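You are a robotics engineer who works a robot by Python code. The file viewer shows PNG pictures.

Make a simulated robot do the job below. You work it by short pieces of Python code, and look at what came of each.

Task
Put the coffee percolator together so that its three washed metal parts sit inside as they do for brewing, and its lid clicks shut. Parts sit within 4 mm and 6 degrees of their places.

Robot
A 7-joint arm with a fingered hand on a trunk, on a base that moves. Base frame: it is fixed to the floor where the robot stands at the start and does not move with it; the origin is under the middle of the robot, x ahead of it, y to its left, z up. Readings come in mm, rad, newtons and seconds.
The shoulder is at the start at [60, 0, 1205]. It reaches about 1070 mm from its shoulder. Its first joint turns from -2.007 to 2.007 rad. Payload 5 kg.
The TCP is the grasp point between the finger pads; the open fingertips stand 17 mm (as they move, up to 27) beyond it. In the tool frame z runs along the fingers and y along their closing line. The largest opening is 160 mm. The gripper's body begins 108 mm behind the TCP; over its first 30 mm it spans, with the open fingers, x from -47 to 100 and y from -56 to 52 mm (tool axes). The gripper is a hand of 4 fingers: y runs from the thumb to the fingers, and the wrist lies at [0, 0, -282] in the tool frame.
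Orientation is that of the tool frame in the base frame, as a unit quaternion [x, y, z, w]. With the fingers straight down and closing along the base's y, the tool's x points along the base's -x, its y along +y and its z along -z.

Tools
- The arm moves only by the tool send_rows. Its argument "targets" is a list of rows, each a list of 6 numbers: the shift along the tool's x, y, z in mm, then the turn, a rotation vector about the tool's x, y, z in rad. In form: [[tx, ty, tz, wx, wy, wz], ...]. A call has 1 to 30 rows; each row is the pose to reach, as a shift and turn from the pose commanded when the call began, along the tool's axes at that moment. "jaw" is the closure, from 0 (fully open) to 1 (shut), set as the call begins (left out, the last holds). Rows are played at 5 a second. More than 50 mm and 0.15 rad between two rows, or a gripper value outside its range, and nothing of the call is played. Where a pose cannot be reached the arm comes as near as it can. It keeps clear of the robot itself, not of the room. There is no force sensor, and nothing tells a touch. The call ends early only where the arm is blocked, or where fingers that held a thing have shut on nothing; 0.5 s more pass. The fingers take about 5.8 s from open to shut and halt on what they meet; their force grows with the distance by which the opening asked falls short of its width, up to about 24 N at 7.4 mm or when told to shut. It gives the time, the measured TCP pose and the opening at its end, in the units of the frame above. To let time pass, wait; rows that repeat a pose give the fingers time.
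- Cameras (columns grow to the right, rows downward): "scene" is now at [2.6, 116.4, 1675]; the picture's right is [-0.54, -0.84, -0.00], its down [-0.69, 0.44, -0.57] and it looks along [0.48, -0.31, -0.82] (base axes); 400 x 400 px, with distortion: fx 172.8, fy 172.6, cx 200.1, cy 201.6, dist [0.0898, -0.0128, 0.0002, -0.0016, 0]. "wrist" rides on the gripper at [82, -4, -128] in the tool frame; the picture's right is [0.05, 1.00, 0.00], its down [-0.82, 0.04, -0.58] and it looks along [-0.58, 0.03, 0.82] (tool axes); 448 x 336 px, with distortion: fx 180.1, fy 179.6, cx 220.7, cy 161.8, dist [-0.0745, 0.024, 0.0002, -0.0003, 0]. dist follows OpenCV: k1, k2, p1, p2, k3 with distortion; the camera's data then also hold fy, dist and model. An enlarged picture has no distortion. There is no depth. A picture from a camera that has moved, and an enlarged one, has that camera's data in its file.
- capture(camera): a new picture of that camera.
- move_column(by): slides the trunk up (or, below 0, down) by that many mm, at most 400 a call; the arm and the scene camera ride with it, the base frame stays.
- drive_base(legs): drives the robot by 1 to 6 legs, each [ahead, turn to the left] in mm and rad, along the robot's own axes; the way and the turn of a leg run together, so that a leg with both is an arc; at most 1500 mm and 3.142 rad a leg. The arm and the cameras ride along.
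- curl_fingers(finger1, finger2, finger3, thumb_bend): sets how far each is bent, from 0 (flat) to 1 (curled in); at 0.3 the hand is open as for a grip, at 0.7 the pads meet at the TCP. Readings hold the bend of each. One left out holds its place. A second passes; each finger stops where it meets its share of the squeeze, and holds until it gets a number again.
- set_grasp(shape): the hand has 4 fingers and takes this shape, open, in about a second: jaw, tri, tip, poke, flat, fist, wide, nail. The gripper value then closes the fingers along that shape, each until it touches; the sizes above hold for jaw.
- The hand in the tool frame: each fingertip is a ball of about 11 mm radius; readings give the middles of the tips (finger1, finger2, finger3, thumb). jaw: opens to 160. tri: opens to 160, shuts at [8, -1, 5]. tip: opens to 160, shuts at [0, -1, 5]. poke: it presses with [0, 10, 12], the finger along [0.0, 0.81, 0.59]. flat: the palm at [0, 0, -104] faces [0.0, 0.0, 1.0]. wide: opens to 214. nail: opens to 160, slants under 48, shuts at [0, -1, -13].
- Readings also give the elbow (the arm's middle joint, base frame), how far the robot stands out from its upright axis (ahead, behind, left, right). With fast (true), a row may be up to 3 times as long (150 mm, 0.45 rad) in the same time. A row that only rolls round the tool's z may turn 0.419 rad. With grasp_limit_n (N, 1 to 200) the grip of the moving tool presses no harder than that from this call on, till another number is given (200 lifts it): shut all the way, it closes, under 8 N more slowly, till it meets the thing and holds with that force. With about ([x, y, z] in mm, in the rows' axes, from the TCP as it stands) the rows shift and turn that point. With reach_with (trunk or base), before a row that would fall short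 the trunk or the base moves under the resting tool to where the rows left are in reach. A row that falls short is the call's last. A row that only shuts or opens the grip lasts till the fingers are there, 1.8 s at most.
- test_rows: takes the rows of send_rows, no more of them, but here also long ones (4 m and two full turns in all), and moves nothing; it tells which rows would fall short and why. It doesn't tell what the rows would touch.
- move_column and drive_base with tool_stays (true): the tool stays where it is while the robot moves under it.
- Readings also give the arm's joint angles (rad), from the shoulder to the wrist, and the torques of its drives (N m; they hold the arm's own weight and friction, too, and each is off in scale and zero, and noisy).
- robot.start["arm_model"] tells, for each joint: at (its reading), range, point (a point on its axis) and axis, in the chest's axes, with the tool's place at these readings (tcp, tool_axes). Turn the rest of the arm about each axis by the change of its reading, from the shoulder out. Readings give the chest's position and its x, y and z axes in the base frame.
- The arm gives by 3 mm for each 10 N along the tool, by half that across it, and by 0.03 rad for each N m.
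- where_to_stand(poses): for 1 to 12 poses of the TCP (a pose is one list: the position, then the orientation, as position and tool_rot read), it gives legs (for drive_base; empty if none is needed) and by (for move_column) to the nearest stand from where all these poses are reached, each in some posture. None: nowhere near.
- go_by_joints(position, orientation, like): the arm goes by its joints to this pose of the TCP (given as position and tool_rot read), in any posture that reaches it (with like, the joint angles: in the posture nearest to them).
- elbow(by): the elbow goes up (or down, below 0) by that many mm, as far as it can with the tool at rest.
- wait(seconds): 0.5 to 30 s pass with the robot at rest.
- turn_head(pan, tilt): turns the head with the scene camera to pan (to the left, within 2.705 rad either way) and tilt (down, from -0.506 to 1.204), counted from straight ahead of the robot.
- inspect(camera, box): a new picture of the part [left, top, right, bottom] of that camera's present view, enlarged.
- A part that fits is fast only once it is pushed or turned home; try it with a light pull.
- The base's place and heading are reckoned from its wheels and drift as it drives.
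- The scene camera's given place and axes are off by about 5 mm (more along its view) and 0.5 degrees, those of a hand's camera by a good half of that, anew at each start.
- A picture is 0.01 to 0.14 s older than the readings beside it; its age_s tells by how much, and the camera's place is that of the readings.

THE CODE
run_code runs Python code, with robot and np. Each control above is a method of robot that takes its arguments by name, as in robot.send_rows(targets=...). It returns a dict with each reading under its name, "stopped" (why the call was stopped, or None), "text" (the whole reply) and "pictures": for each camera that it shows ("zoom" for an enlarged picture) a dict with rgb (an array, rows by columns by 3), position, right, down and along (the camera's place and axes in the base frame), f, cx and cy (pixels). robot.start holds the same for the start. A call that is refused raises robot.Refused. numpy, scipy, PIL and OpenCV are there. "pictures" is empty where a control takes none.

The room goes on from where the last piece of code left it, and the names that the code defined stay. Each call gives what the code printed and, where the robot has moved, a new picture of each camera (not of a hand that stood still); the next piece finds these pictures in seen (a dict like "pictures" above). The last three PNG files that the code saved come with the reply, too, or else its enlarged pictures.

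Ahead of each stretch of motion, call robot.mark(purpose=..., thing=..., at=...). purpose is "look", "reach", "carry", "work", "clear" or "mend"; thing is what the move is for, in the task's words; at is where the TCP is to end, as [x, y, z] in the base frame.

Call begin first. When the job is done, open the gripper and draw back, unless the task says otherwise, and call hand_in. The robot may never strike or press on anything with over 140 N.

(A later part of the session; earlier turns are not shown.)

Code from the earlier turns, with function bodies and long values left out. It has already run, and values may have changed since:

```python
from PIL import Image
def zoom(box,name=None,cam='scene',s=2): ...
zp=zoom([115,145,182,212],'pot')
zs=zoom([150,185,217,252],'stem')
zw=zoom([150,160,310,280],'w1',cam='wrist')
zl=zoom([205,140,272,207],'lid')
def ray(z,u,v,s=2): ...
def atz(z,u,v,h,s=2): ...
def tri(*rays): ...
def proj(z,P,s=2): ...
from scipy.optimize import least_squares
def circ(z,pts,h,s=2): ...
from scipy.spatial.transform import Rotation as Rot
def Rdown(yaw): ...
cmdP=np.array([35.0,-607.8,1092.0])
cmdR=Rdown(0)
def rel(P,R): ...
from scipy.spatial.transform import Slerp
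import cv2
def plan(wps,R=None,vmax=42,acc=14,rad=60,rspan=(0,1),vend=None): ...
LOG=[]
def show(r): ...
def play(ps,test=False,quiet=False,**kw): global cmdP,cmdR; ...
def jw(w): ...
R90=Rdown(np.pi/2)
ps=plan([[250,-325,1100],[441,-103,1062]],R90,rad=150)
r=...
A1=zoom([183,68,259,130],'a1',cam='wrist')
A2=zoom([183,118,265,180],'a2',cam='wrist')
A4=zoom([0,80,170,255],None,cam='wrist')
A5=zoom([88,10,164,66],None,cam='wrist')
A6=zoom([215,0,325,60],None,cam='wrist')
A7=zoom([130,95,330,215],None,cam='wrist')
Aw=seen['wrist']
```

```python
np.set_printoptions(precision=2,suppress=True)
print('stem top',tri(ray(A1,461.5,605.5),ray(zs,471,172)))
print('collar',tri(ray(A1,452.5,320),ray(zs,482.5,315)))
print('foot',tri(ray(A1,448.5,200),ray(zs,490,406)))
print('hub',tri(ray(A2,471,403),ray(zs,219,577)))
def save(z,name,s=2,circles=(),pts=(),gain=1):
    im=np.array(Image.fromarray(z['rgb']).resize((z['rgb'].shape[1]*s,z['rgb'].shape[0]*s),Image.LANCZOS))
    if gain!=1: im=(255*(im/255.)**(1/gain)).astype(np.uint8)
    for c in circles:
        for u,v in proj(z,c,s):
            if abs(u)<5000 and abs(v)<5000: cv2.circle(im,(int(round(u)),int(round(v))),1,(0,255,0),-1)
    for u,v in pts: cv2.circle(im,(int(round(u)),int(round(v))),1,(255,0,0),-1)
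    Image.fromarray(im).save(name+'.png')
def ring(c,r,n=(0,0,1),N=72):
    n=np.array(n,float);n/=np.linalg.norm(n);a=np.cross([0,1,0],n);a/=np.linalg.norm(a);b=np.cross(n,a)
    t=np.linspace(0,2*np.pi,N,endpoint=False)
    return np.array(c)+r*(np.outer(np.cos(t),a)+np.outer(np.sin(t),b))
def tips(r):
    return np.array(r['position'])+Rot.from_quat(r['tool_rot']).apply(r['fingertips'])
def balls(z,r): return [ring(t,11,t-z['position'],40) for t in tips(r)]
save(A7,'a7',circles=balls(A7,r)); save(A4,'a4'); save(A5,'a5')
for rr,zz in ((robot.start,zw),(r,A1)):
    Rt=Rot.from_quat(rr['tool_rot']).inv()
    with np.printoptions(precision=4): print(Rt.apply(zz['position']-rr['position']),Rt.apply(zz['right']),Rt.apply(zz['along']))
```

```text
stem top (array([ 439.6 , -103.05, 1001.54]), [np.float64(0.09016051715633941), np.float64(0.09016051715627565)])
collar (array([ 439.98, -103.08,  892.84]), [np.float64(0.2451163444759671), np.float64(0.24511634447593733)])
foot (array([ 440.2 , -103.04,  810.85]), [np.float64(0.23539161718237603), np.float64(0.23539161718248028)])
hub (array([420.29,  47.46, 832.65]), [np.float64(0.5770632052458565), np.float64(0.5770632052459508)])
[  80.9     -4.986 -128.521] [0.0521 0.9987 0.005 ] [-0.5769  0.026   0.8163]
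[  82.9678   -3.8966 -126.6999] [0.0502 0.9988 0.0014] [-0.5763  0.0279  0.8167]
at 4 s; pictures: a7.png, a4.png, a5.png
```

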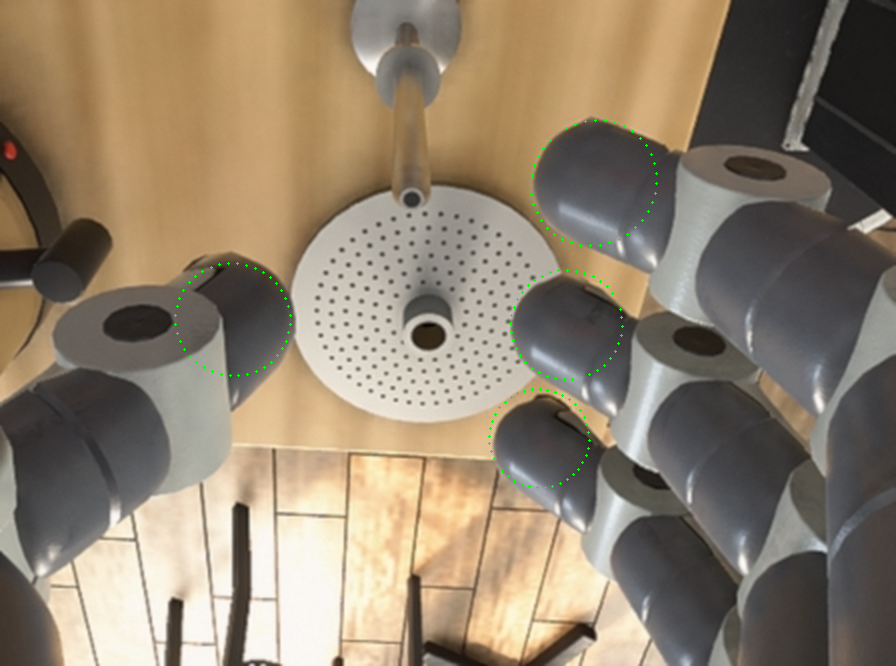

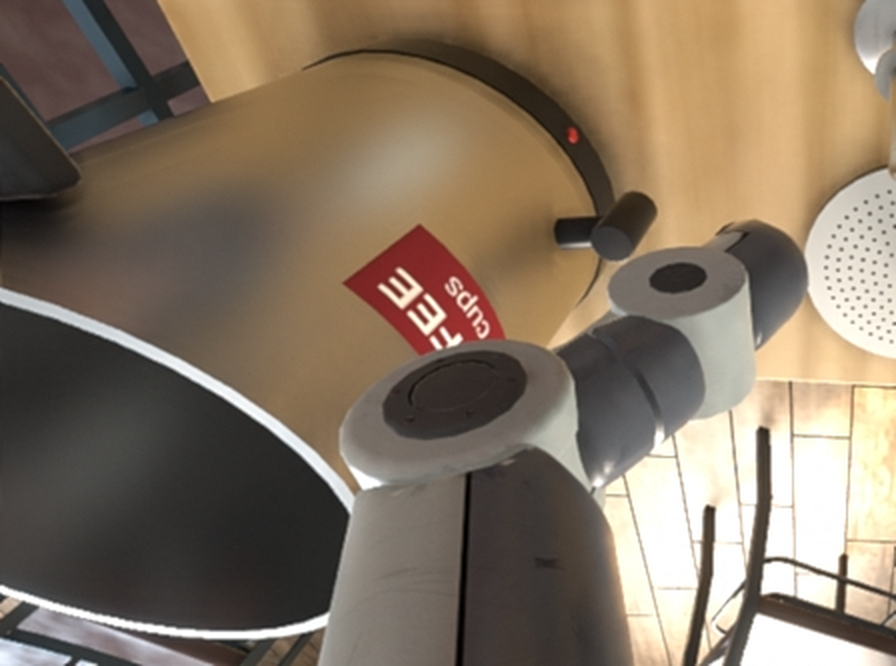

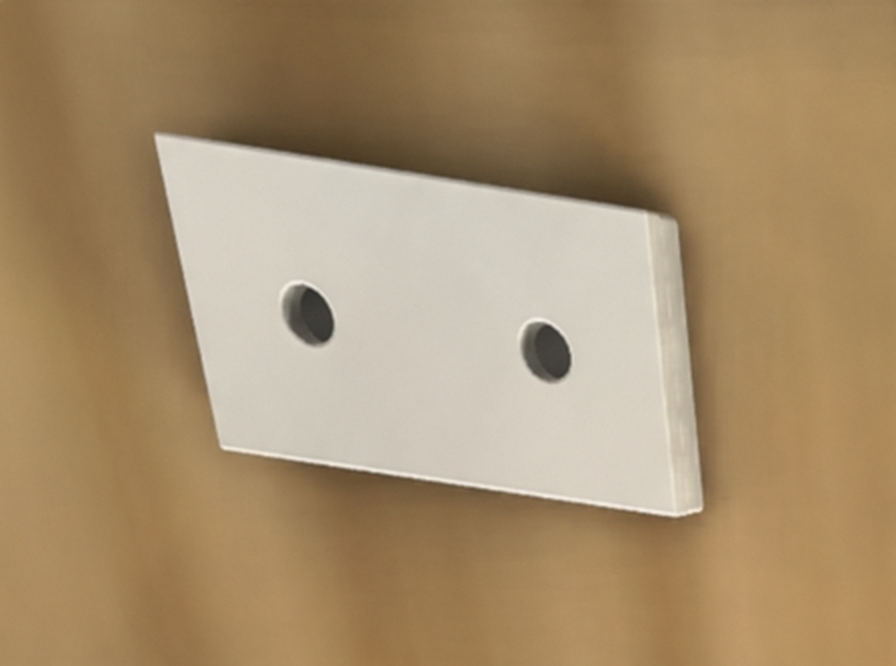

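```python
from scipy.ndimage import map_coordinates,gaussian_filter
def edges(z,P,pol,w=4,minG=4,sig=0.7,chan=None):
    g=z['rgb'].astype(float)
    g=g.mean(2) if chan is None else g@np.array(chan,float)
    g=gaussian_filter(g,sig)
    uv=proj(z,P,1); t=np.roll(uv,-1,0)-np.roll(uv,1,0); n=np.c_[t[:,1],-t[:,0]]; n/=np.linalg.norm(n,axis=1)[:,None]
    if ((uv-uv.mean(0))*n).sum()<0: n=-n
    out=[];ss=np.arange(-w,w+.01,.1)
    for p,nn in zip(uv,n):
        if not(w<p[0]<g.shape[1]-w-1 and w<p[1]<g.shape[0]-w-1): continue
        q=p+ss[:,None]*nn
        d=map_coordinates(g,(q+.5*nn).T[::-1],order=1)-map_coordinates(g,(q-.5*nn).T[::-1],order=1)
        d=np.abs(d) if pol==0 else d*pol   # pol +1: brighter outside
        d=gaussian_filter(d,3); i=d.argmax()
        if d[i]>minG and 2<i<len(ss)-3: out.append(q[i])
    return np.array(out).reshape(-1,2)
def rays(z,uv):
    return np.array([ray(z,u,v,1)[1] for u,v in uv]).reshape(-1,3)
def cres(z,D,c,r,n=(0,0,1)):
    n=np.array(n,float);n/=np.linalg.norm(n);o=np.array(z['position'])
    P=o+D*(((np.array(c)-o)@n)/(D@n))[:,None]
    return np.linalg.norm(P-c,axis=1)-r
p=np.array([711,0,1037,83.5])
for w in [10,4,2]:
    E=[(z_,edges(z_,ring(p[:3],p[3],N=180),+1,w,10)) for z_ in (zp,A4)]
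    D=[(z_,rays(z_,e)) for z_,e in E]
    f=least_squares(lambda p:np.concatenate([cres(z_,d,p[:3],p[3]) for z_,d in D]),p,loss='soft_l1',f_scale=0.4); p=f.x
    print(p,np.median(np.abs(f.fun)),len(f.fun))
POT=p.copy()
e=edges(zp,ring(p[:3],88.5,N=180),-1,2.5,10); print('outer',np.median(cres(zp,rays(zp,e),p[:3],0)))
print('holes',tri(ray(A5,307,314),ray(zs,427,67)),tri(ray(A5,546,350),ray(zs,457,114)))
print('lamp',tri(ray(A4,572,135),ray(zp,612,653)))
CAMT=np.array([82,-4,-128.]); 
CR=np.array([[0.0505,0.9987,0.002],[0,0,0],[-0.5765,0.0275,0.8166]]);CR[1]=np.cross(CR[2],CR[0])
def toolcam(z):
    zz=dict(z);zz.update(position=CAMT,right=CR[0],down=CR[1],along=CR[2]);return zz
def atx(z,u,v,x,s=2):
    o,d=ray(toolcam(z),u,v,s);return o+d*(x-o[0])/d[0]
print('DIP',atx(A7,756,167,41),'PIP',atx(Aw,354,149,42,1),'thumb',atx(A7,138,323,12),atx(Aw,101,184,13,1))
save(zp,'pot',circles=[ring(p[:3],p[3])]);save(A4,'a4',circles=[ring(p[:3],p[3])])
```

```text
[ 715.43   -1.75 1033.6    84.16] 0.1524802948510171 201
[ 716.27   -1.89 1032.81   84.27] 0.15864883637496519 192
[ 716.57   -1.94 1032.56   84.29] 0.1317919529795688 187
outer 89.56737795233369
holes (array([ 636.55, -181.26,  808.93]), [np.float64(0.3042218490625513), np.float64(0.3042218490625584)]) (array([ 598.67, -178.13,  811.43]), [np.float64(0.6235752572196009), np.float64(0.6235752572197137)])
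lamp (array([625.5 , -44.1 , 825.29]), [np.float64(0.7745310286893229), np.float64(0.7745310286892831)])
DIP [ 41.    50.77 -14.66] PIP [ 42.    62.34 -55.85] thumb [ 12.   -44.06 -20.47] [ 13.   -66.86 -56.41]
at 4 s; pictures: pot.png, a4.png
```

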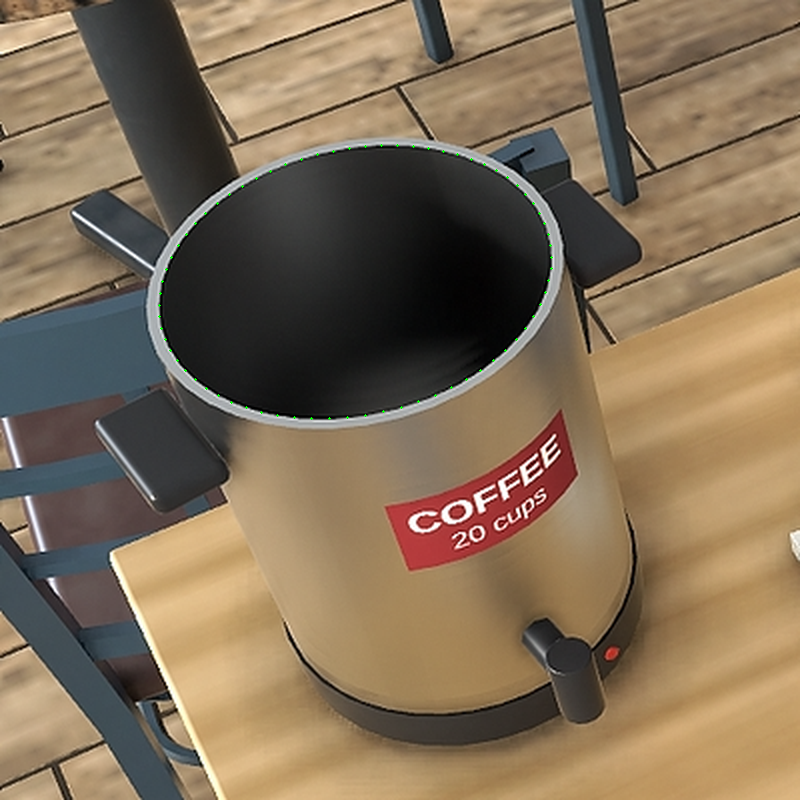

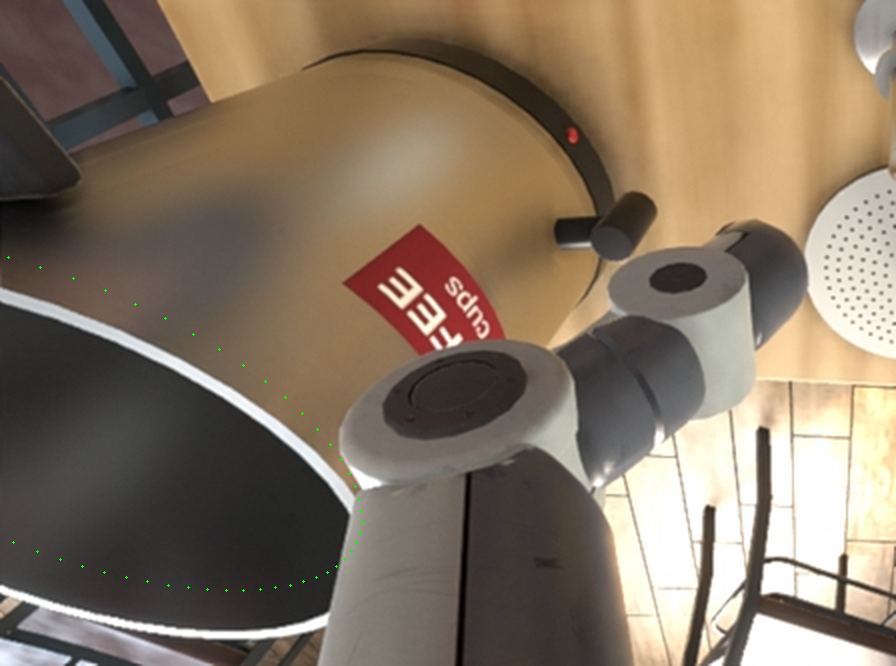

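```python
dA=np.array([ray(A4,u,v)[1] for u,v in [(0,304),(100,337),(200,385),(300,460),(345,512),(320,622),(250,630),(100,612),(10,590)]])
dS=D[0][1]
p=least_squares(lambda p:np.r_[cres(zp,dS,p[:3],p[3]),cres(A4,dA,p[:3],p[3])],[700,0,1050,82]).x;print(p)
for w in [3,2]:
    E=[(z_,edges(z_,ring(p[:3],p[3],N=180),+1,w,10)) for z_ in (zp,A4)]
    D=[(z_,rays(z_,e)) for z_,e in E]
    f=least_squares(lambda p:np.concatenate([cres(z_,d,p[:3],p[3]) for z_,d in D]),p,loss='soft_l1',f_scale=0.4); p=f.x
    print(p,np.median(np.abs(f.fun)),len(f.fun))
POT=p.copy()
for a,b in [((156,133),(446,32)),((221,446),(379,58)),((675,515),(442,152)),((646,212),(506,124)),((703,510),(443,168)),((678,222),(507,140))]:
    print(tri(ray(A5,*a),ray(zs,*b)))
print('label',tri(ray(A4,344,283),ray(zp,562,410)),tri(ray(A4,419,224),ray(zp,578,474)))
save(A4,'a4',circles=[ring(p[:3],p[3]),ring([p[0],p[1],807],92)]);save(zp,'pot',circles=[ring(p[:3],p[3]),ring([p[0],p[1],807],92)])
```

```text
[ 696.46    1.38 1050.83   81.82]
[ 696.48    1.37 1050.72   81.89] 0.1722460475294838 229
[ 696.34    1.4  1050.81   81.89] 0.1571378840855573 216
(array([ 654.37, -203.12,  805.8 ]), [np.float64(0.29614823322475414), np.float64(0.2961482332248579)])
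(array([ 656.33, -162.75,  808.44]), [np.float64(0.08233982904562318), np.float64(0.0823398290455014)])
(array([ 580.16, -157.34,  815.12]), [np.float64(0.5606229992199752), np.float64(0.5606229992199925)])
(array([ 578.91, -196.38,  811.8 ]), [np.float64(0.8004958411547903), np.float64(0.8004958411549228)])
(array([ 580.51, -157.23,  800.7 ]), [np.float64(0.459382870084963), np.float64(0.459382870085079)])
(array([ 578.43, -195.94,  798.83]), [np.float64(0.5970150213236659), np.float64(0.5970150213235951)])
label (array([631.96, -52.4 , 996.17]), [np.float64(1.7312764842184751), np.float64(1.7312764842183814)]) (array([633.05, -52.31, 951.63]), [np.float64(1.419149580348338), np.float64(1.4191495803484515)])
at 4 s; pictures: a4.png, pot.png
```

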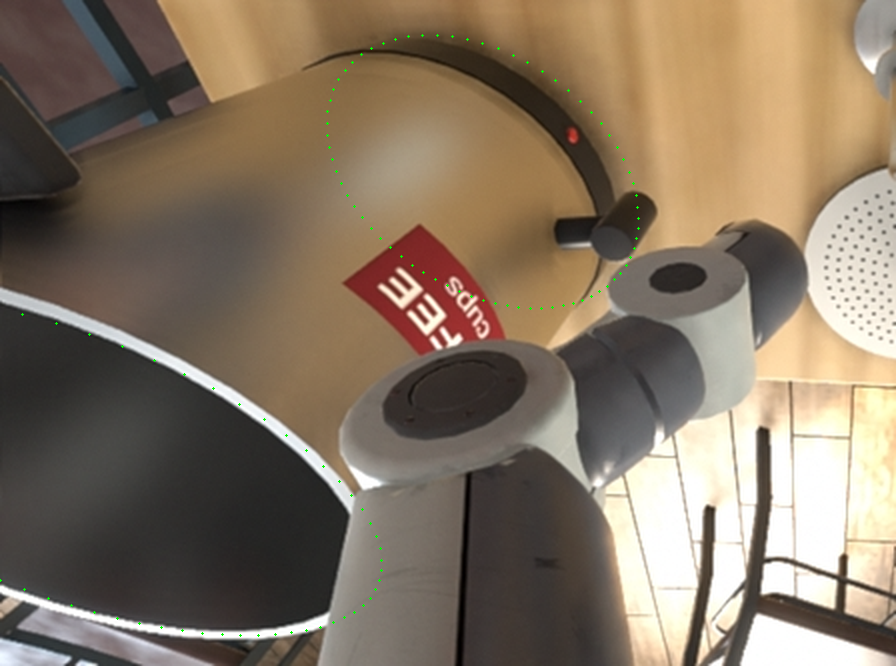

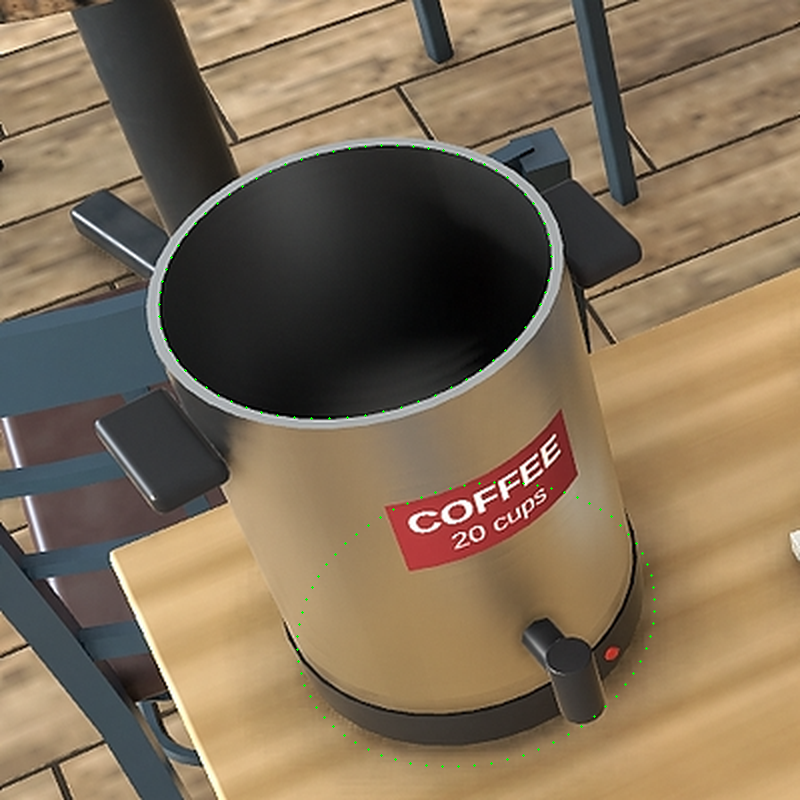

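```python
def warp_full(full,z):
    H,W=z['rgb'].shape[:2];u,v=np.meshgrid(np.arange(W),np.arange(H))
    d=z['along']+((u.ravel()-z['cx'])/z['f'])[:,None]*z['right']+((v.ravel()-z['cy'])/z['f'])[:,None]*z['down']
    uv=proj(full,full['position']+d*1000,1).reshape(H,W,2).astype(np.float32)
    return cv2.remap(full['rgb'],uv[...,0],uv[...,1],cv2.INTER_CUBIC,borderMode=cv2.BORDER_REPLICATE)
for nm,full,z_ in [('A1',Aw,A1),('A2',Aw,A2),('A4',Aw,A4),('A5',Aw,A5),('A7',Aw,A7),('zp',robot.start['pictures']['scene'],zp),('zs',robot.start['pictures']['scene'],zs),('zl',robot.start['pictures']['scene'],zl)]:
    a=warp_full(full,z_).mean(2).astype(np.float32);b=gaussian_filter(z_['rgb'].mean(2),z_['f']/full['f']*0.5).astype(np.float32)
    cc,M=cv2.findTransformECC(a,b,np.eye(2,3,dtype=np.float32),cv2.MOTION_AFFINE,(3,200,1e-7),None,1)
    c=np.array([a.shape[1]/2,a.shape[0]/2,1])
    with np.printoptions(precision=4): print(nm,round(cc,4),M[:,:2].ravel(),M@c-c[:2])
```

```text
A1 0.958 [ 0.996  -0.0007  0.0019  0.9983] [2.1677 2.0321]
A2 0.9862 [0.9997 0.0006 0.0003 0.9963] [1.97   1.7898]
A4 0.9822 [0.9998 0.0005 0.0013 1.0001] [0.3625 0.385 ]
A5 0.9898 [0.9947 0.0012 0.0033 0.9817] [2.2916 1.7213]
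A7 0.9902 [ 1.0002 -0.0003  0.      0.9984] [0.6669 0.5595]
zp 0.9382 [1.0003 0.0005 0.0012 1.0016] [1.9713 1.6874]
zs 0.9526 [ 1.0008  0.0018 -0.0009  0.998 ] [1.594  1.9756]
zl 0.9827 [0.9967 0.0018 0.0012 1.0013] [1.5732 2.3348]
at 4 s; pictures: none, as the robot has not moved
```

```python
def tcp(z):
    Rw=np.c_[z['right'],z['down'],z['along']]@CR
    R=Rot.from_matrix(Rw)
    return z['position']-R.apply(CAMT),R
def state(r):
    z=r['pictures']['wrist'] if r.get('pictures') and 'wrist' in r['pictures'] else robot.capture(camera='wrist')['pictures']['wrist']
    P,R=tcp(z); print('tcp(cam)',P,'err',P-cmdP,'rot err mrad',(R*cmdR.inv()).as_rotvec()*1000); return P,R
def zoom(box,name=None,cam='scene',s=2):
    z=robot.inspect(camera=cam,box=box)['pictures']['zoom']
    if name: save(z,name,s)
    return z
state(r)
r=play(plan([[438.6,-105.1,988]],vmax=25,acc=10));state(r)
B1=zoom([165,110,285,200],'b1',cam='wrist')
B2=zoom([183,70,259,130],'b2',cam='wrist')
B3=zoom([183,125,259,182],'b3',cam='wrist')
save(B1,'b1',circles=balls(B1,r)+[ring([439.6,-103.05,1001.5],3,N=20),ring([440,-103.05,892.8],12,N=30)])
```

```text
tcp(cam) [ 441.33 -101.7  1060.48] err [ 0.33  1.3  -1.52] rot err mrad [-1.67  4.87 -3.12]
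cmd [ 438.6 -105.1  988. ]
  stopped None
  t 5.4
  position [440.8, -105.4, 987.4]
  tool_rot [-0.706, 0.708, 0.001, -0.001]
  gripper_width 41.1
  fingertips [[30.0, 32.4, 7.1], [0.2, 32.5, 6.7], [-30.1, 31.6, 7.1], [-0.1, -33.6, 3.8]]
  joint angles [0.096, 0.262, -0.187, 2.274, -0.105, 0.714, 2.62]
  joint torques [-0.06, -19.13, -0.84, -6.96, 0.05, 0.03, -0.06]
  elbow [195.6, -20.6, 1569.0]
  chest position [0.1, -0.8, 1204.9]
tcp(cam) [ 438.51 -107.36  987.72] err [-0.09 -2.26 -0.28] rot err mrad [-1.38  6.64 -4.34]
at 5 s; pictures: scene, wrist, b2.png, b3.png, b1.png
```

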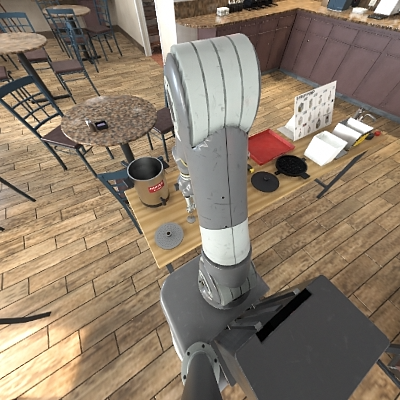

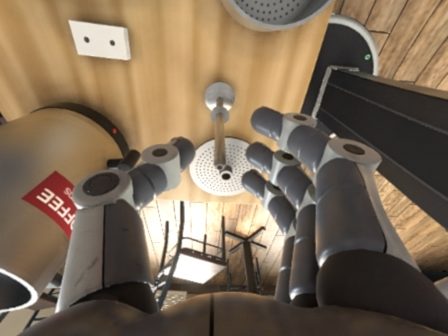

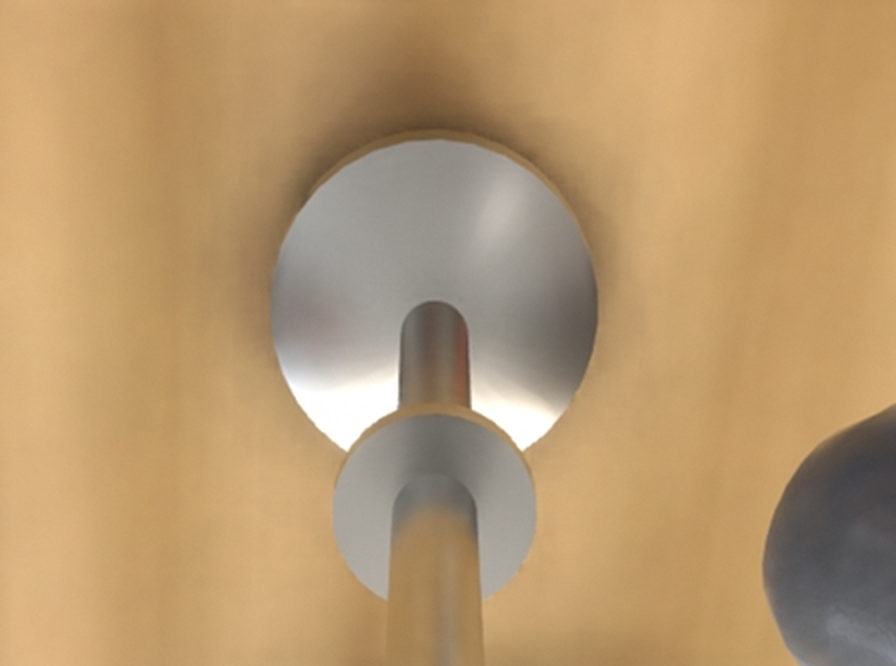

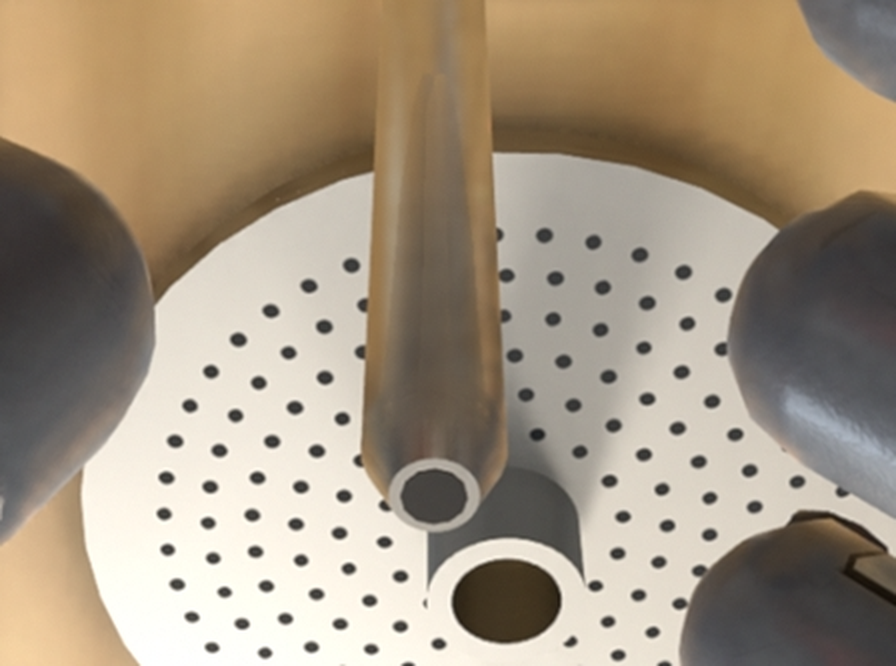

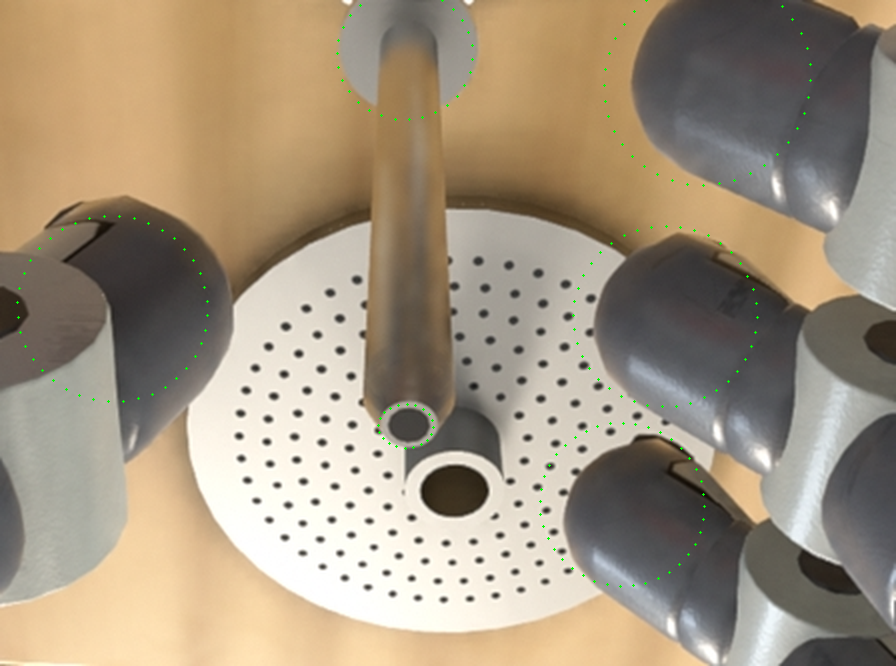

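```python
def fit_tips(zs_,ft,which=range(4),p0=(0,0,0,10.5)):
    p=np.array(p0,float);ft=np.array(ft)
    for w in [8,4,3]:
        obs=[]
        for z_ in zs_:
            zt=toolcam(z_)
            for i in which:
                c=ft[i]+p[:3]
                e=edges(zt,ring(c,p[3],c-CAMT,120),+1,w*z_['f']/700,8)
                c2=proj(zt,c,1)[0];a=np.degrees(np.arctan2(-(e[:,1]-c2[1]),(e[:,0]-c2[0])*(1 if i==3 else -1)))
                e=e[(a<50)&(a>(-25 if i==3 else -50))]
                obs.append((i,rays(zt,e),e,z_))
        f=least_squares(lambda p:np.concatenate([np.linalg.norm(np.cross(ft[i]+p[:3]-CAMT,d),axis=1)-p[3]*(12/11 if i==3 else 1) for i,d,_,_ in obs]),p,loss='soft_l1',f_scale=.3);p=f.x
    print('tips offset',p,np.median(np.abs(f.fun)),[len(o[1]) for o in obs])
    return p,obs
ft=np.array(r['fingertips']);ft[:,0]=[30,0,-30,0]
p,obs=fit_tips([A7,B1],ft)
p3,obs=fit_tips([A7,B1],ft,range(3))
save(toolcam(A7),'a7',circles=[ring(c+p[:3],p[3]*(12/11 if i==3 else 1),c-CAMT,60) for i,c in enumerate(ft)])
print('stem top',tri(ray(A1,461.5,605.5),ray(B3,434.5,495.5)))
print('collar',tri(ray(A1,452.5,320),ray(B2,435,515)))
print('hub',tri(ray(A2,471,403),ray(B3,507,600)))
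print('foot',circ(B2,[(271,315),(436,139),(597,310),(320,185),(555,190),(330,440),(545,436)],810),circ(A1,[(317,195),(450,52),(580,190),(357,88),(547,92),(360,298),(545,285)],810))
```

```text
tips offset [ 0.82 -0.65 -5.05 10.66] 0.12107802713304583 [24, 33, 12, 0, 32, 32, 25, 0]
tips offset [ 0.8  -0.72 -5.03 10.6 ] 0.11799543698490034 [25, 33, 11, 32, 33, 23]
stem top (array([ 439.35, -102.97, 1001.2 ]), [np.float64(0.1692679000475688), np.float64(0.16926790004734973)])
collar (array([ 439.33, -100.42,  882.37]), [np.float64(0.2756255692386428), np.float64(0.2756255692385694)])
hub (array([419.63,  53.17, 824.53]), [np.float64(0.5101323991268678), np.float64(0.5101323991269106)])
foot (array([ 439.26, -104.68,   25.54]), np.float64(0.4150999592763007)) (array([ 440.1 , -103.67,   25.21]), np.float64(0.5279150910461752))
at 5 s; pictures: a7.png
```

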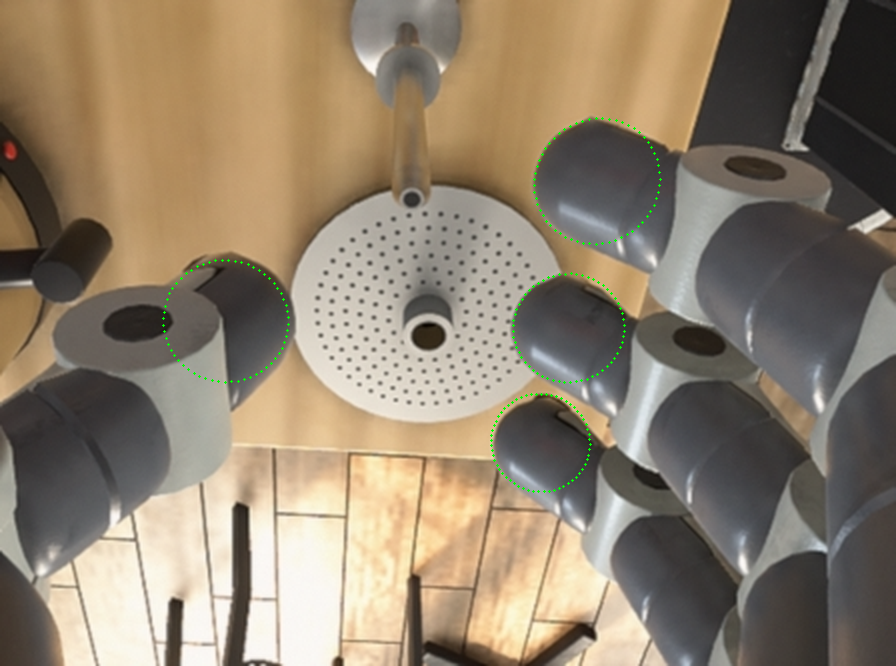

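```python
sift=cv2.SIFT_create(contrastThreshold=0.02)
def tiles(cam='wrist',nx=4,ny=3):
    W,H=(448,300) if cam=='wrist' else (400,400)
    return [zoom([max(0,int(W*i/nx)-5),max(0,int(H*j/ny)-3),min(W,int(W*(i+1)/nx)+5),min(H,int(H*(j+1)/ny)+3)],None,cam) for j in range(ny) for i in range(nx)]
def camR(z):
    return Rot.from_matrix(np.c_[z['right'],z['down'],z['along']])
def nrm(z,uv,s=1):
    uv=(np.array(uv,float).reshape(-1,2)+.5)/s
    return (uv-[z['cx'],z['cy']])/z['f']
V={}
def addview(name,ts):
    X=[];Ds=[]
    for z_ in ts:
        k,d=sift.detectAndCompute(cv2.cvtColor(z_['rgb'],cv2.COLOR_RGB2GRAY),None)
        if d is None: continue
        X.append(nrm(z_,np.array([q.pt for q in k])-0.25));Ds.append(d)
    V[name]=dict(t=ts,x=np.vstack(X),d=np.vstack(Ds),P=np.array(ts[0]['position']),R=camR(ts[0]))
def wray(P,R,x):
    d=R.apply(np.c_[x,np.ones(len(x))]);return d/np.linalg.norm(d,axis=1)[:,None]
def tri2(Pa,da,Pb,db):
    b=Pb-Pa;c=(da*db).sum(1);ta=(da@b-c*(db@b))/(1-c*c+1e-12);tb=(c*(da@b)-db@b)/(1-c*c+1e-12)
    n=np.cross(da,db);g=n@b/np.linalg.norm(n,axis=1)
    return (Pa+da*ta[:,None]+Pb+db*tb[:,None])/2,g/np.hypot(ta,tb),ta,tb
def match(a,b):
    A,B=V[a],V[b]
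    m=cv2.BFMatcher().knnMatch(A['d'],B['d'],k=3)
    ij=np.array([(q[0].queryIdx,q[0].trainIdx) for q in m if q[0].distance<0.7*q[2].distance])
    xa,xb=A['x'][ij[:,0]],B['x'][ij[:,1]]
    X,e,ta,tb=tri2(A['P'],wray(A['P'],A['R'],xa),B['P'],wray(B['P'],B['R'],xb))
    ok=(np.abs(e)<0.01)&(ta>50)&(tb>50)&(X[:,2]>-400)&(ta<3000)
    return xa[ok],xb[ok],X[ok],e[ok]
addview('A',[A1,A2,A4,A5,A6,A7]);addview('B',tiles()+[B1,B2,B3])
xa,xb,X,e=match('A','B');print(len(X),np.histogram(X[:,2],[-400,-100,100,700,780,800,820,850,1100])[0])
def epi(Pa,Ra,xa,Pb,Rb,xb):
    da,db=wray(Pa,Ra,xa),wray(Pb,Rb,xb);b=(Pb-Pa)/np.linalg.norm(Pb-Pa)
    return (np.cross(da,db)@b)/np.sqrt(np.linalg.norm(np.cross(da,b),axis=1)**2+np.linalg.norm(np.cross(db,b),axis=1)**2)
A_,B_=V['A'],V['B']
f=least_squares(lambda p:np.r_[epi(A_['P'],A_['R'],xa,B_['P']+p[:3],Rot.from_rotvec(p[3:]/1000)*B_['R'],xb)/0.0005,p[:3]/1.5,p[3:]/3],np.zeros(6),loss='cauchy',f_scale=1.5)
print(f.x,np.median(np.abs(f.fun)),np.sqrt(np.diag(np.linalg.inv(f.jac.T@f.jac))))
p=f.x;PB=B_['P']+p[:3];RB=Rot.from_rotvec(p[3:]/1000)*B_['R']
for nm,a,b in [('top',nrm(A1,(461.5,605.5),2),nrm(B3,(434.5,495.5),2)),('hub',nrm(A2,(471,403),2),nrm(B3,(507,600),2))]:
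    Q=tri2(A_['P'],wray(0,A_['R'],a),PB,wray(0,RB,b))[0][0];print(nm,Q,'in tool',CR.T@RB.inv().apply(Q-PB)+CAMT)
Image.fromarray(np.zeros((8,8,3),np.uint8)).save('n.png')
```

```text
287 [ 14  46  26  13  17 100  32  39]
[-0.07  1.53 -0.06  1.97 -2.52 -0.29] 0.4738447227844277 [0.11 0.18 1.5  0.57 0.45 0.27]
top [ 439.56 -105.23 1006.71] in tool [ -0.36  -0.7  -18.91]
hub [420.69  45.38 836.94] in tool [-150.77   18.16  151.03]
at 5 s; pictures: n.png
```

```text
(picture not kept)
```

```python
P=cmdP+[0,2,0]
r=play([(P,cmdR)]*7,jaw=1.0,grasp_limit_n=12);state(r)
C1=zoom([160,70,290,190],'c1',cam='wrist')
C3=zoom([155,165,222,232],'c3')
```

```text
cmd [ 438.6 -103.1  988. ]
  stopped None
  t 7.3
  position [438.7, -102.9, 988.0]
  tool_rot [-0.706, 0.708, 0.001, -0.001]
  gripper_width 5.3
  fingertips [[30.2, 6.2, 4.0], [0.0, 13.2, 6.7], [-29.6, 7.0, 3.8], [0.1, -15.1, 2.5]]
  joint angles [0.091, 0.26, -0.187, 2.278, -0.105, 0.71, 2.627]
  joint torques [0.13, -18.41, -0.78, -7.41, -0.11, 0.12, -0.04]
  elbow [195.6, -20.6, 1569.0]
  chest position [0.1, -0.5, 1204.9]
tcp(cam) [ 438.31 -104.77  987.6 ] err [-0.29 -1.67 -0.4 ] rot err mrad [-1.44  4.42 -3.42]
at 7 s; pictures: scene, wrist, c1.png, c3.png
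```

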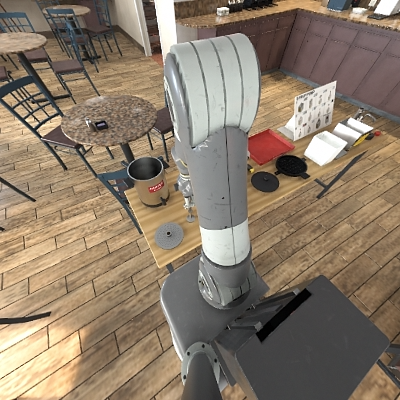

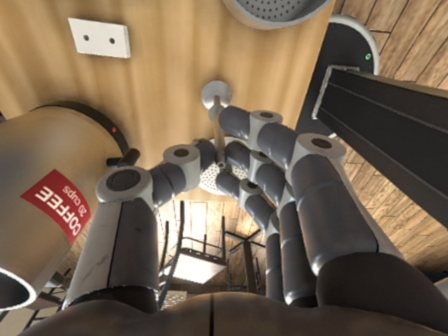

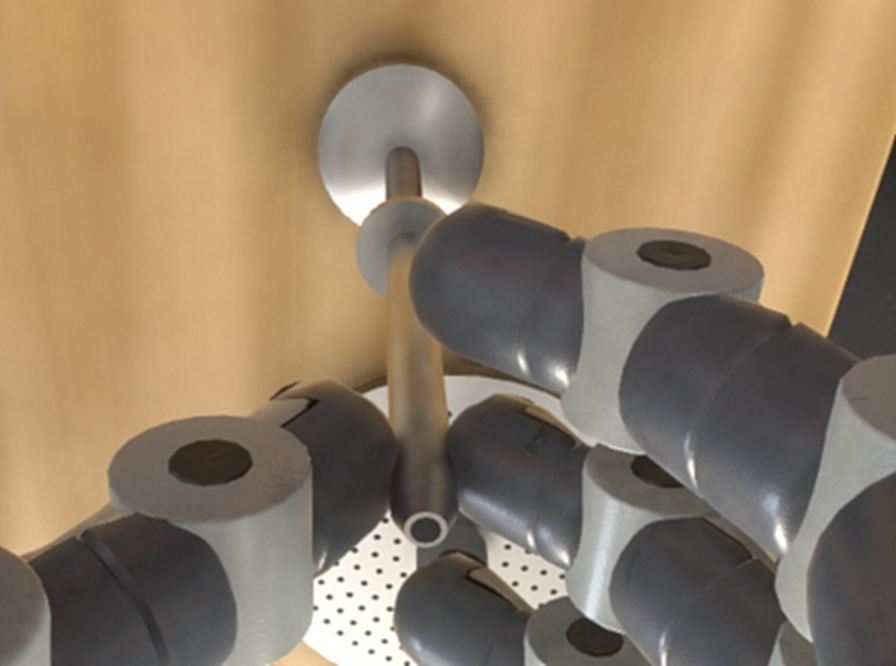

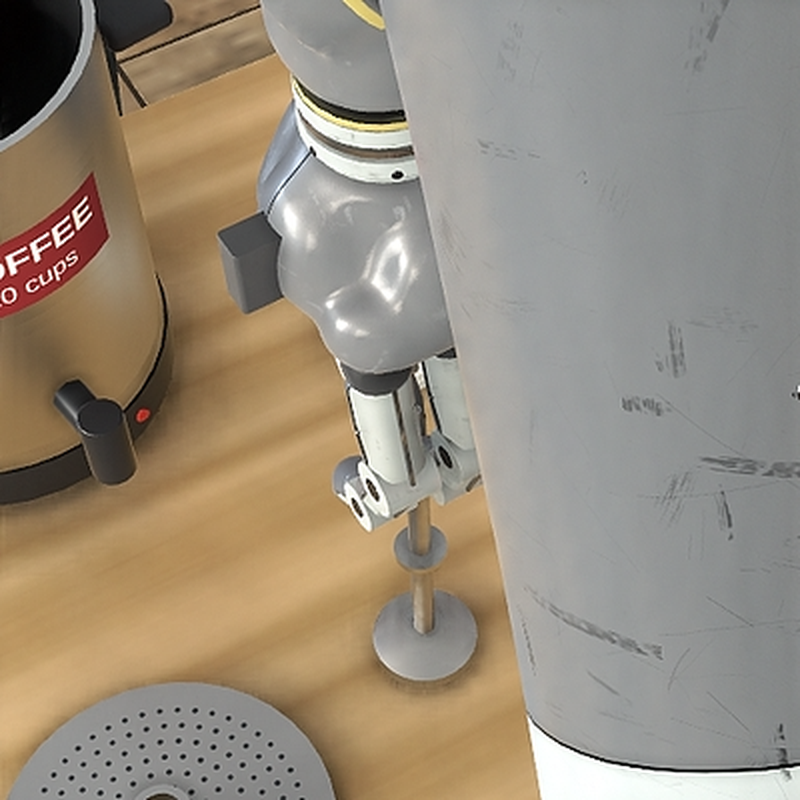

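```python
robot.mark(purpose='carry',thing='pump stem',at=[700,0,1012])
r=play(plan([cmdP+[0,0,24]],vmax=12,acc=6));state(r)
C2=zoom([160,70,290,190],'c2',cam='wrist')
C4=zoom([155,165,222,232],'c4')
```

```text
cmd [ 438.6 -103.1 1012. ]
  stopped None
  t 8.4
  position [440.3, -102.2, 1012.2]
  tool_rot [-0.706, 0.708, 0.0, -0.001]
  gripper_width 4.5
  fingertips [[30.1, 5.1, 4.3], [0.0, 13.2, 6.7], [-29.1, 5.0, 4.6], [0.1, -15.1, 2.5]]
  joint angles [0.079, 0.204, -0.197, 2.267, -0.143, 0.785, 2.623]
  joint torques [-0.45, -17.57, -1.11, -8.18, -0.11, 0.15, 0.0]
  elbow [175.6, -18.1, 1574.8]
  chest position [-0.1, -0.5, 1204.9]
tcp(cam) [ 437.52 -103.49 1011.58] err [-1.08 -0.39 -0.42] rot err mrad [-1.51  1.   -0.57]
at 8 s; pictures: scene, wrist, c2.png, c4.png
```

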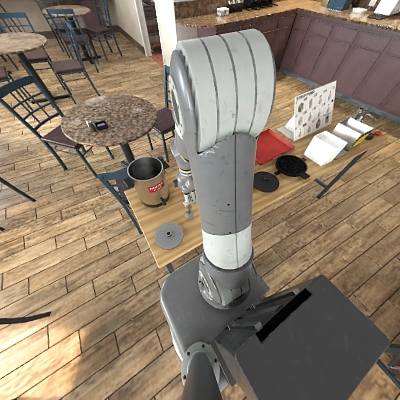

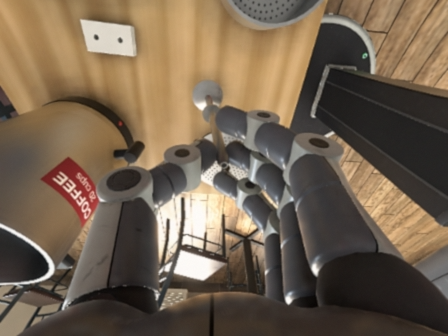

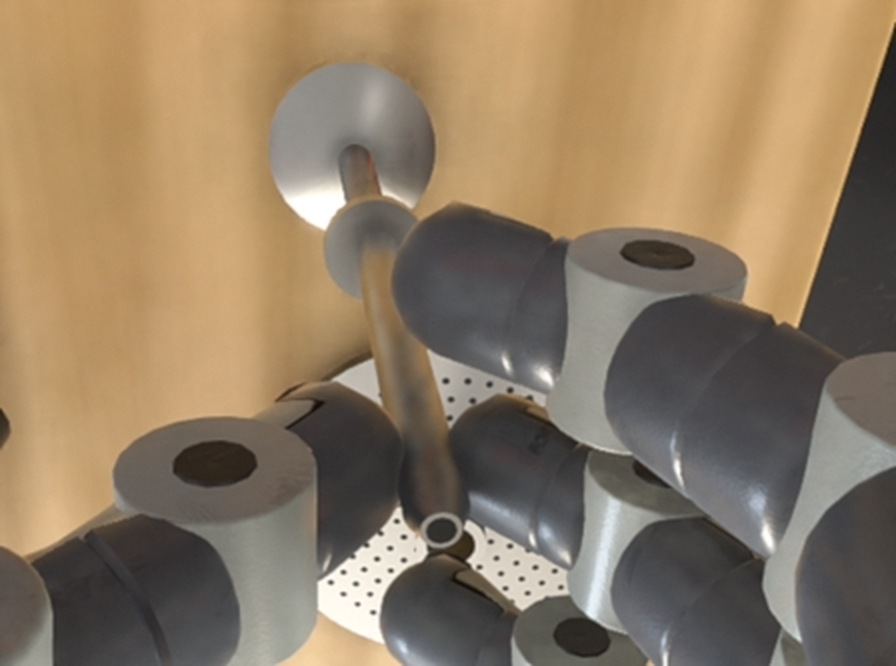

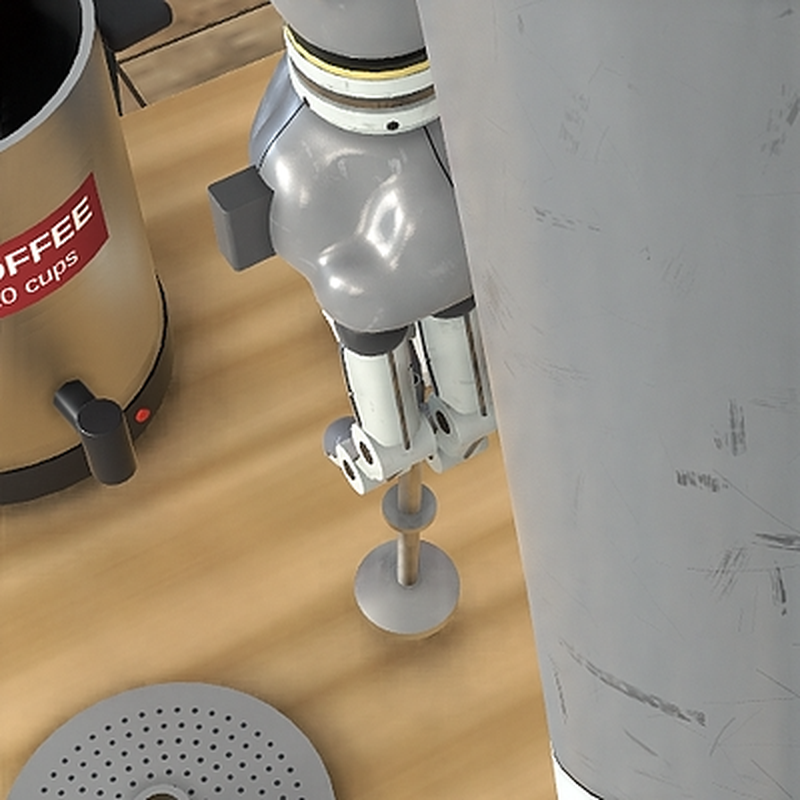

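```python
def stem_pose(z,top,footpts,Rf=25.4,L=192):
    zt=toolcam(z);dt=ray(zt,*top)[1];Df=np.array([ray(zt,*q)[1] for q in footpts])
    def fn(p):
        tp=CAMT+dt*p[3];return np.r_[cres(zt,Df,p[:3],Rf,p[:3]-tp),np.linalg.norm(p[:3]-tp)-L]
    p=least_squares(fn,[0,0,178,140]).x;tp=CAMT+dt*p[3];ax=(p[:3]-tp)/L
    print('top',tp,'foot',p[:3],'tilt deg',np.degrees(ax[:2]));return tp,p[:3],ax
stem_pose(C1,(425.5,528),[(318,148),(400,64),(484,146),(342,88),(460,88),(345,212),(465,200)])
tp,ftc,ax=stem_pose(C2,(441.5,530),[(269,148),(351,62),(435,143),(292,88),(411,86),(295,210),(420,196)])
```

```text
top [ -2.65   0.28 -12.29] foot [ -0.55  -7.54 179.53] tilt deg [ 0.63 -2.34]
top [ -2.84   2.66 -12.36] foot [ -0.6  -22.18 178.01] tilt deg [ 0.67 -7.41]
at 8 s; pictures: none, as the robot has not moved
```

```python
Rs=R90*Rot.from_rotvec([-np.radians(7.6),0,0]);print(Rs.apply(ax))
ps=plan([[470,-90,1262],[700,1,1262]],Rs,rad=110,vmax=34,acc=8)
for p_,R_ in ps: print(p_+R_.apply(ftc))
if play(ps,test=True):
    r=play(ps);state(r)
    D1=zoom([160,70,290,190],'d1',cam='wrist')
    D2=zoom([140,20,300,160],'d2',cam='wrist')
    D3=zoom([105,125,175,195],'d3')
```

```text
[-0.   -0.01 -1.  ]
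[ 461.36 -102.09  841.84]
[ 462.54 -101.26  857.55]
[ 464.3  -100.02  881.11]
[466.64 -98.36 912.54]
[469.13 -96.6  945.95]
[471.75 -94.79 979.36]
[ 477.86  -91.6  1011.97]
[ 491.1   -85.59 1041.5 ]
[ 512.4   -76.42 1064.23]
[ 539.47  -64.99 1077.51]
[ 568.83  -52.67 1082.45]
[ 598.6   -40.2  1082.67]
[ 628.38  -27.73 1082.64]
[ 656.4   -16.   1082.62]
[ 677.42   -7.2  1082.62]
[ 691.43   -1.33 1082.62]
[ 698.44    1.6  1082.62]
17 every row is in reach
fingertips at the last pose, as now bent (base frame): [[695.0, -28.0, 1258.0], [686.0, 2.0, 1257.0], [695.0, 32.0, 1258.0], [715.0, 2.0, 1257.0]]
cmd [ 700.    1. 1262.]
  stopped None
  t 12.4
  position [699.5, 1.9, 1260.7]
  tool_rot [-0.705, 0.706, 0.046, -0.046]
  gripper_width 2.8
  fingertips [[30.7, 4.2, 4.0], [0.0, 13.2, 6.7], [-30.1, 4.0, 4.1], [0.1, -15.4, 3.5]]
  joint angles [-0.065, 0.731, -0.152, 0.757, -0.703, 2.241, 2.3]
  joint torques [0.43, -34.68, -1.0, -10.32, 0.03, 0.18, 0.02]
  elbow [344.2, 14.6, 1465.6]
  chest position [0.0, -0.5, 1204.9]
tcp(cam) [ 697.18    1.93 1260.29] err [-2.82  0.93 -1.71] rot err mrad [ 1.74 -0.22 -0.57]
at 12 s; pictures: scene, wrist, d1.png, d2.png, d3.png
```

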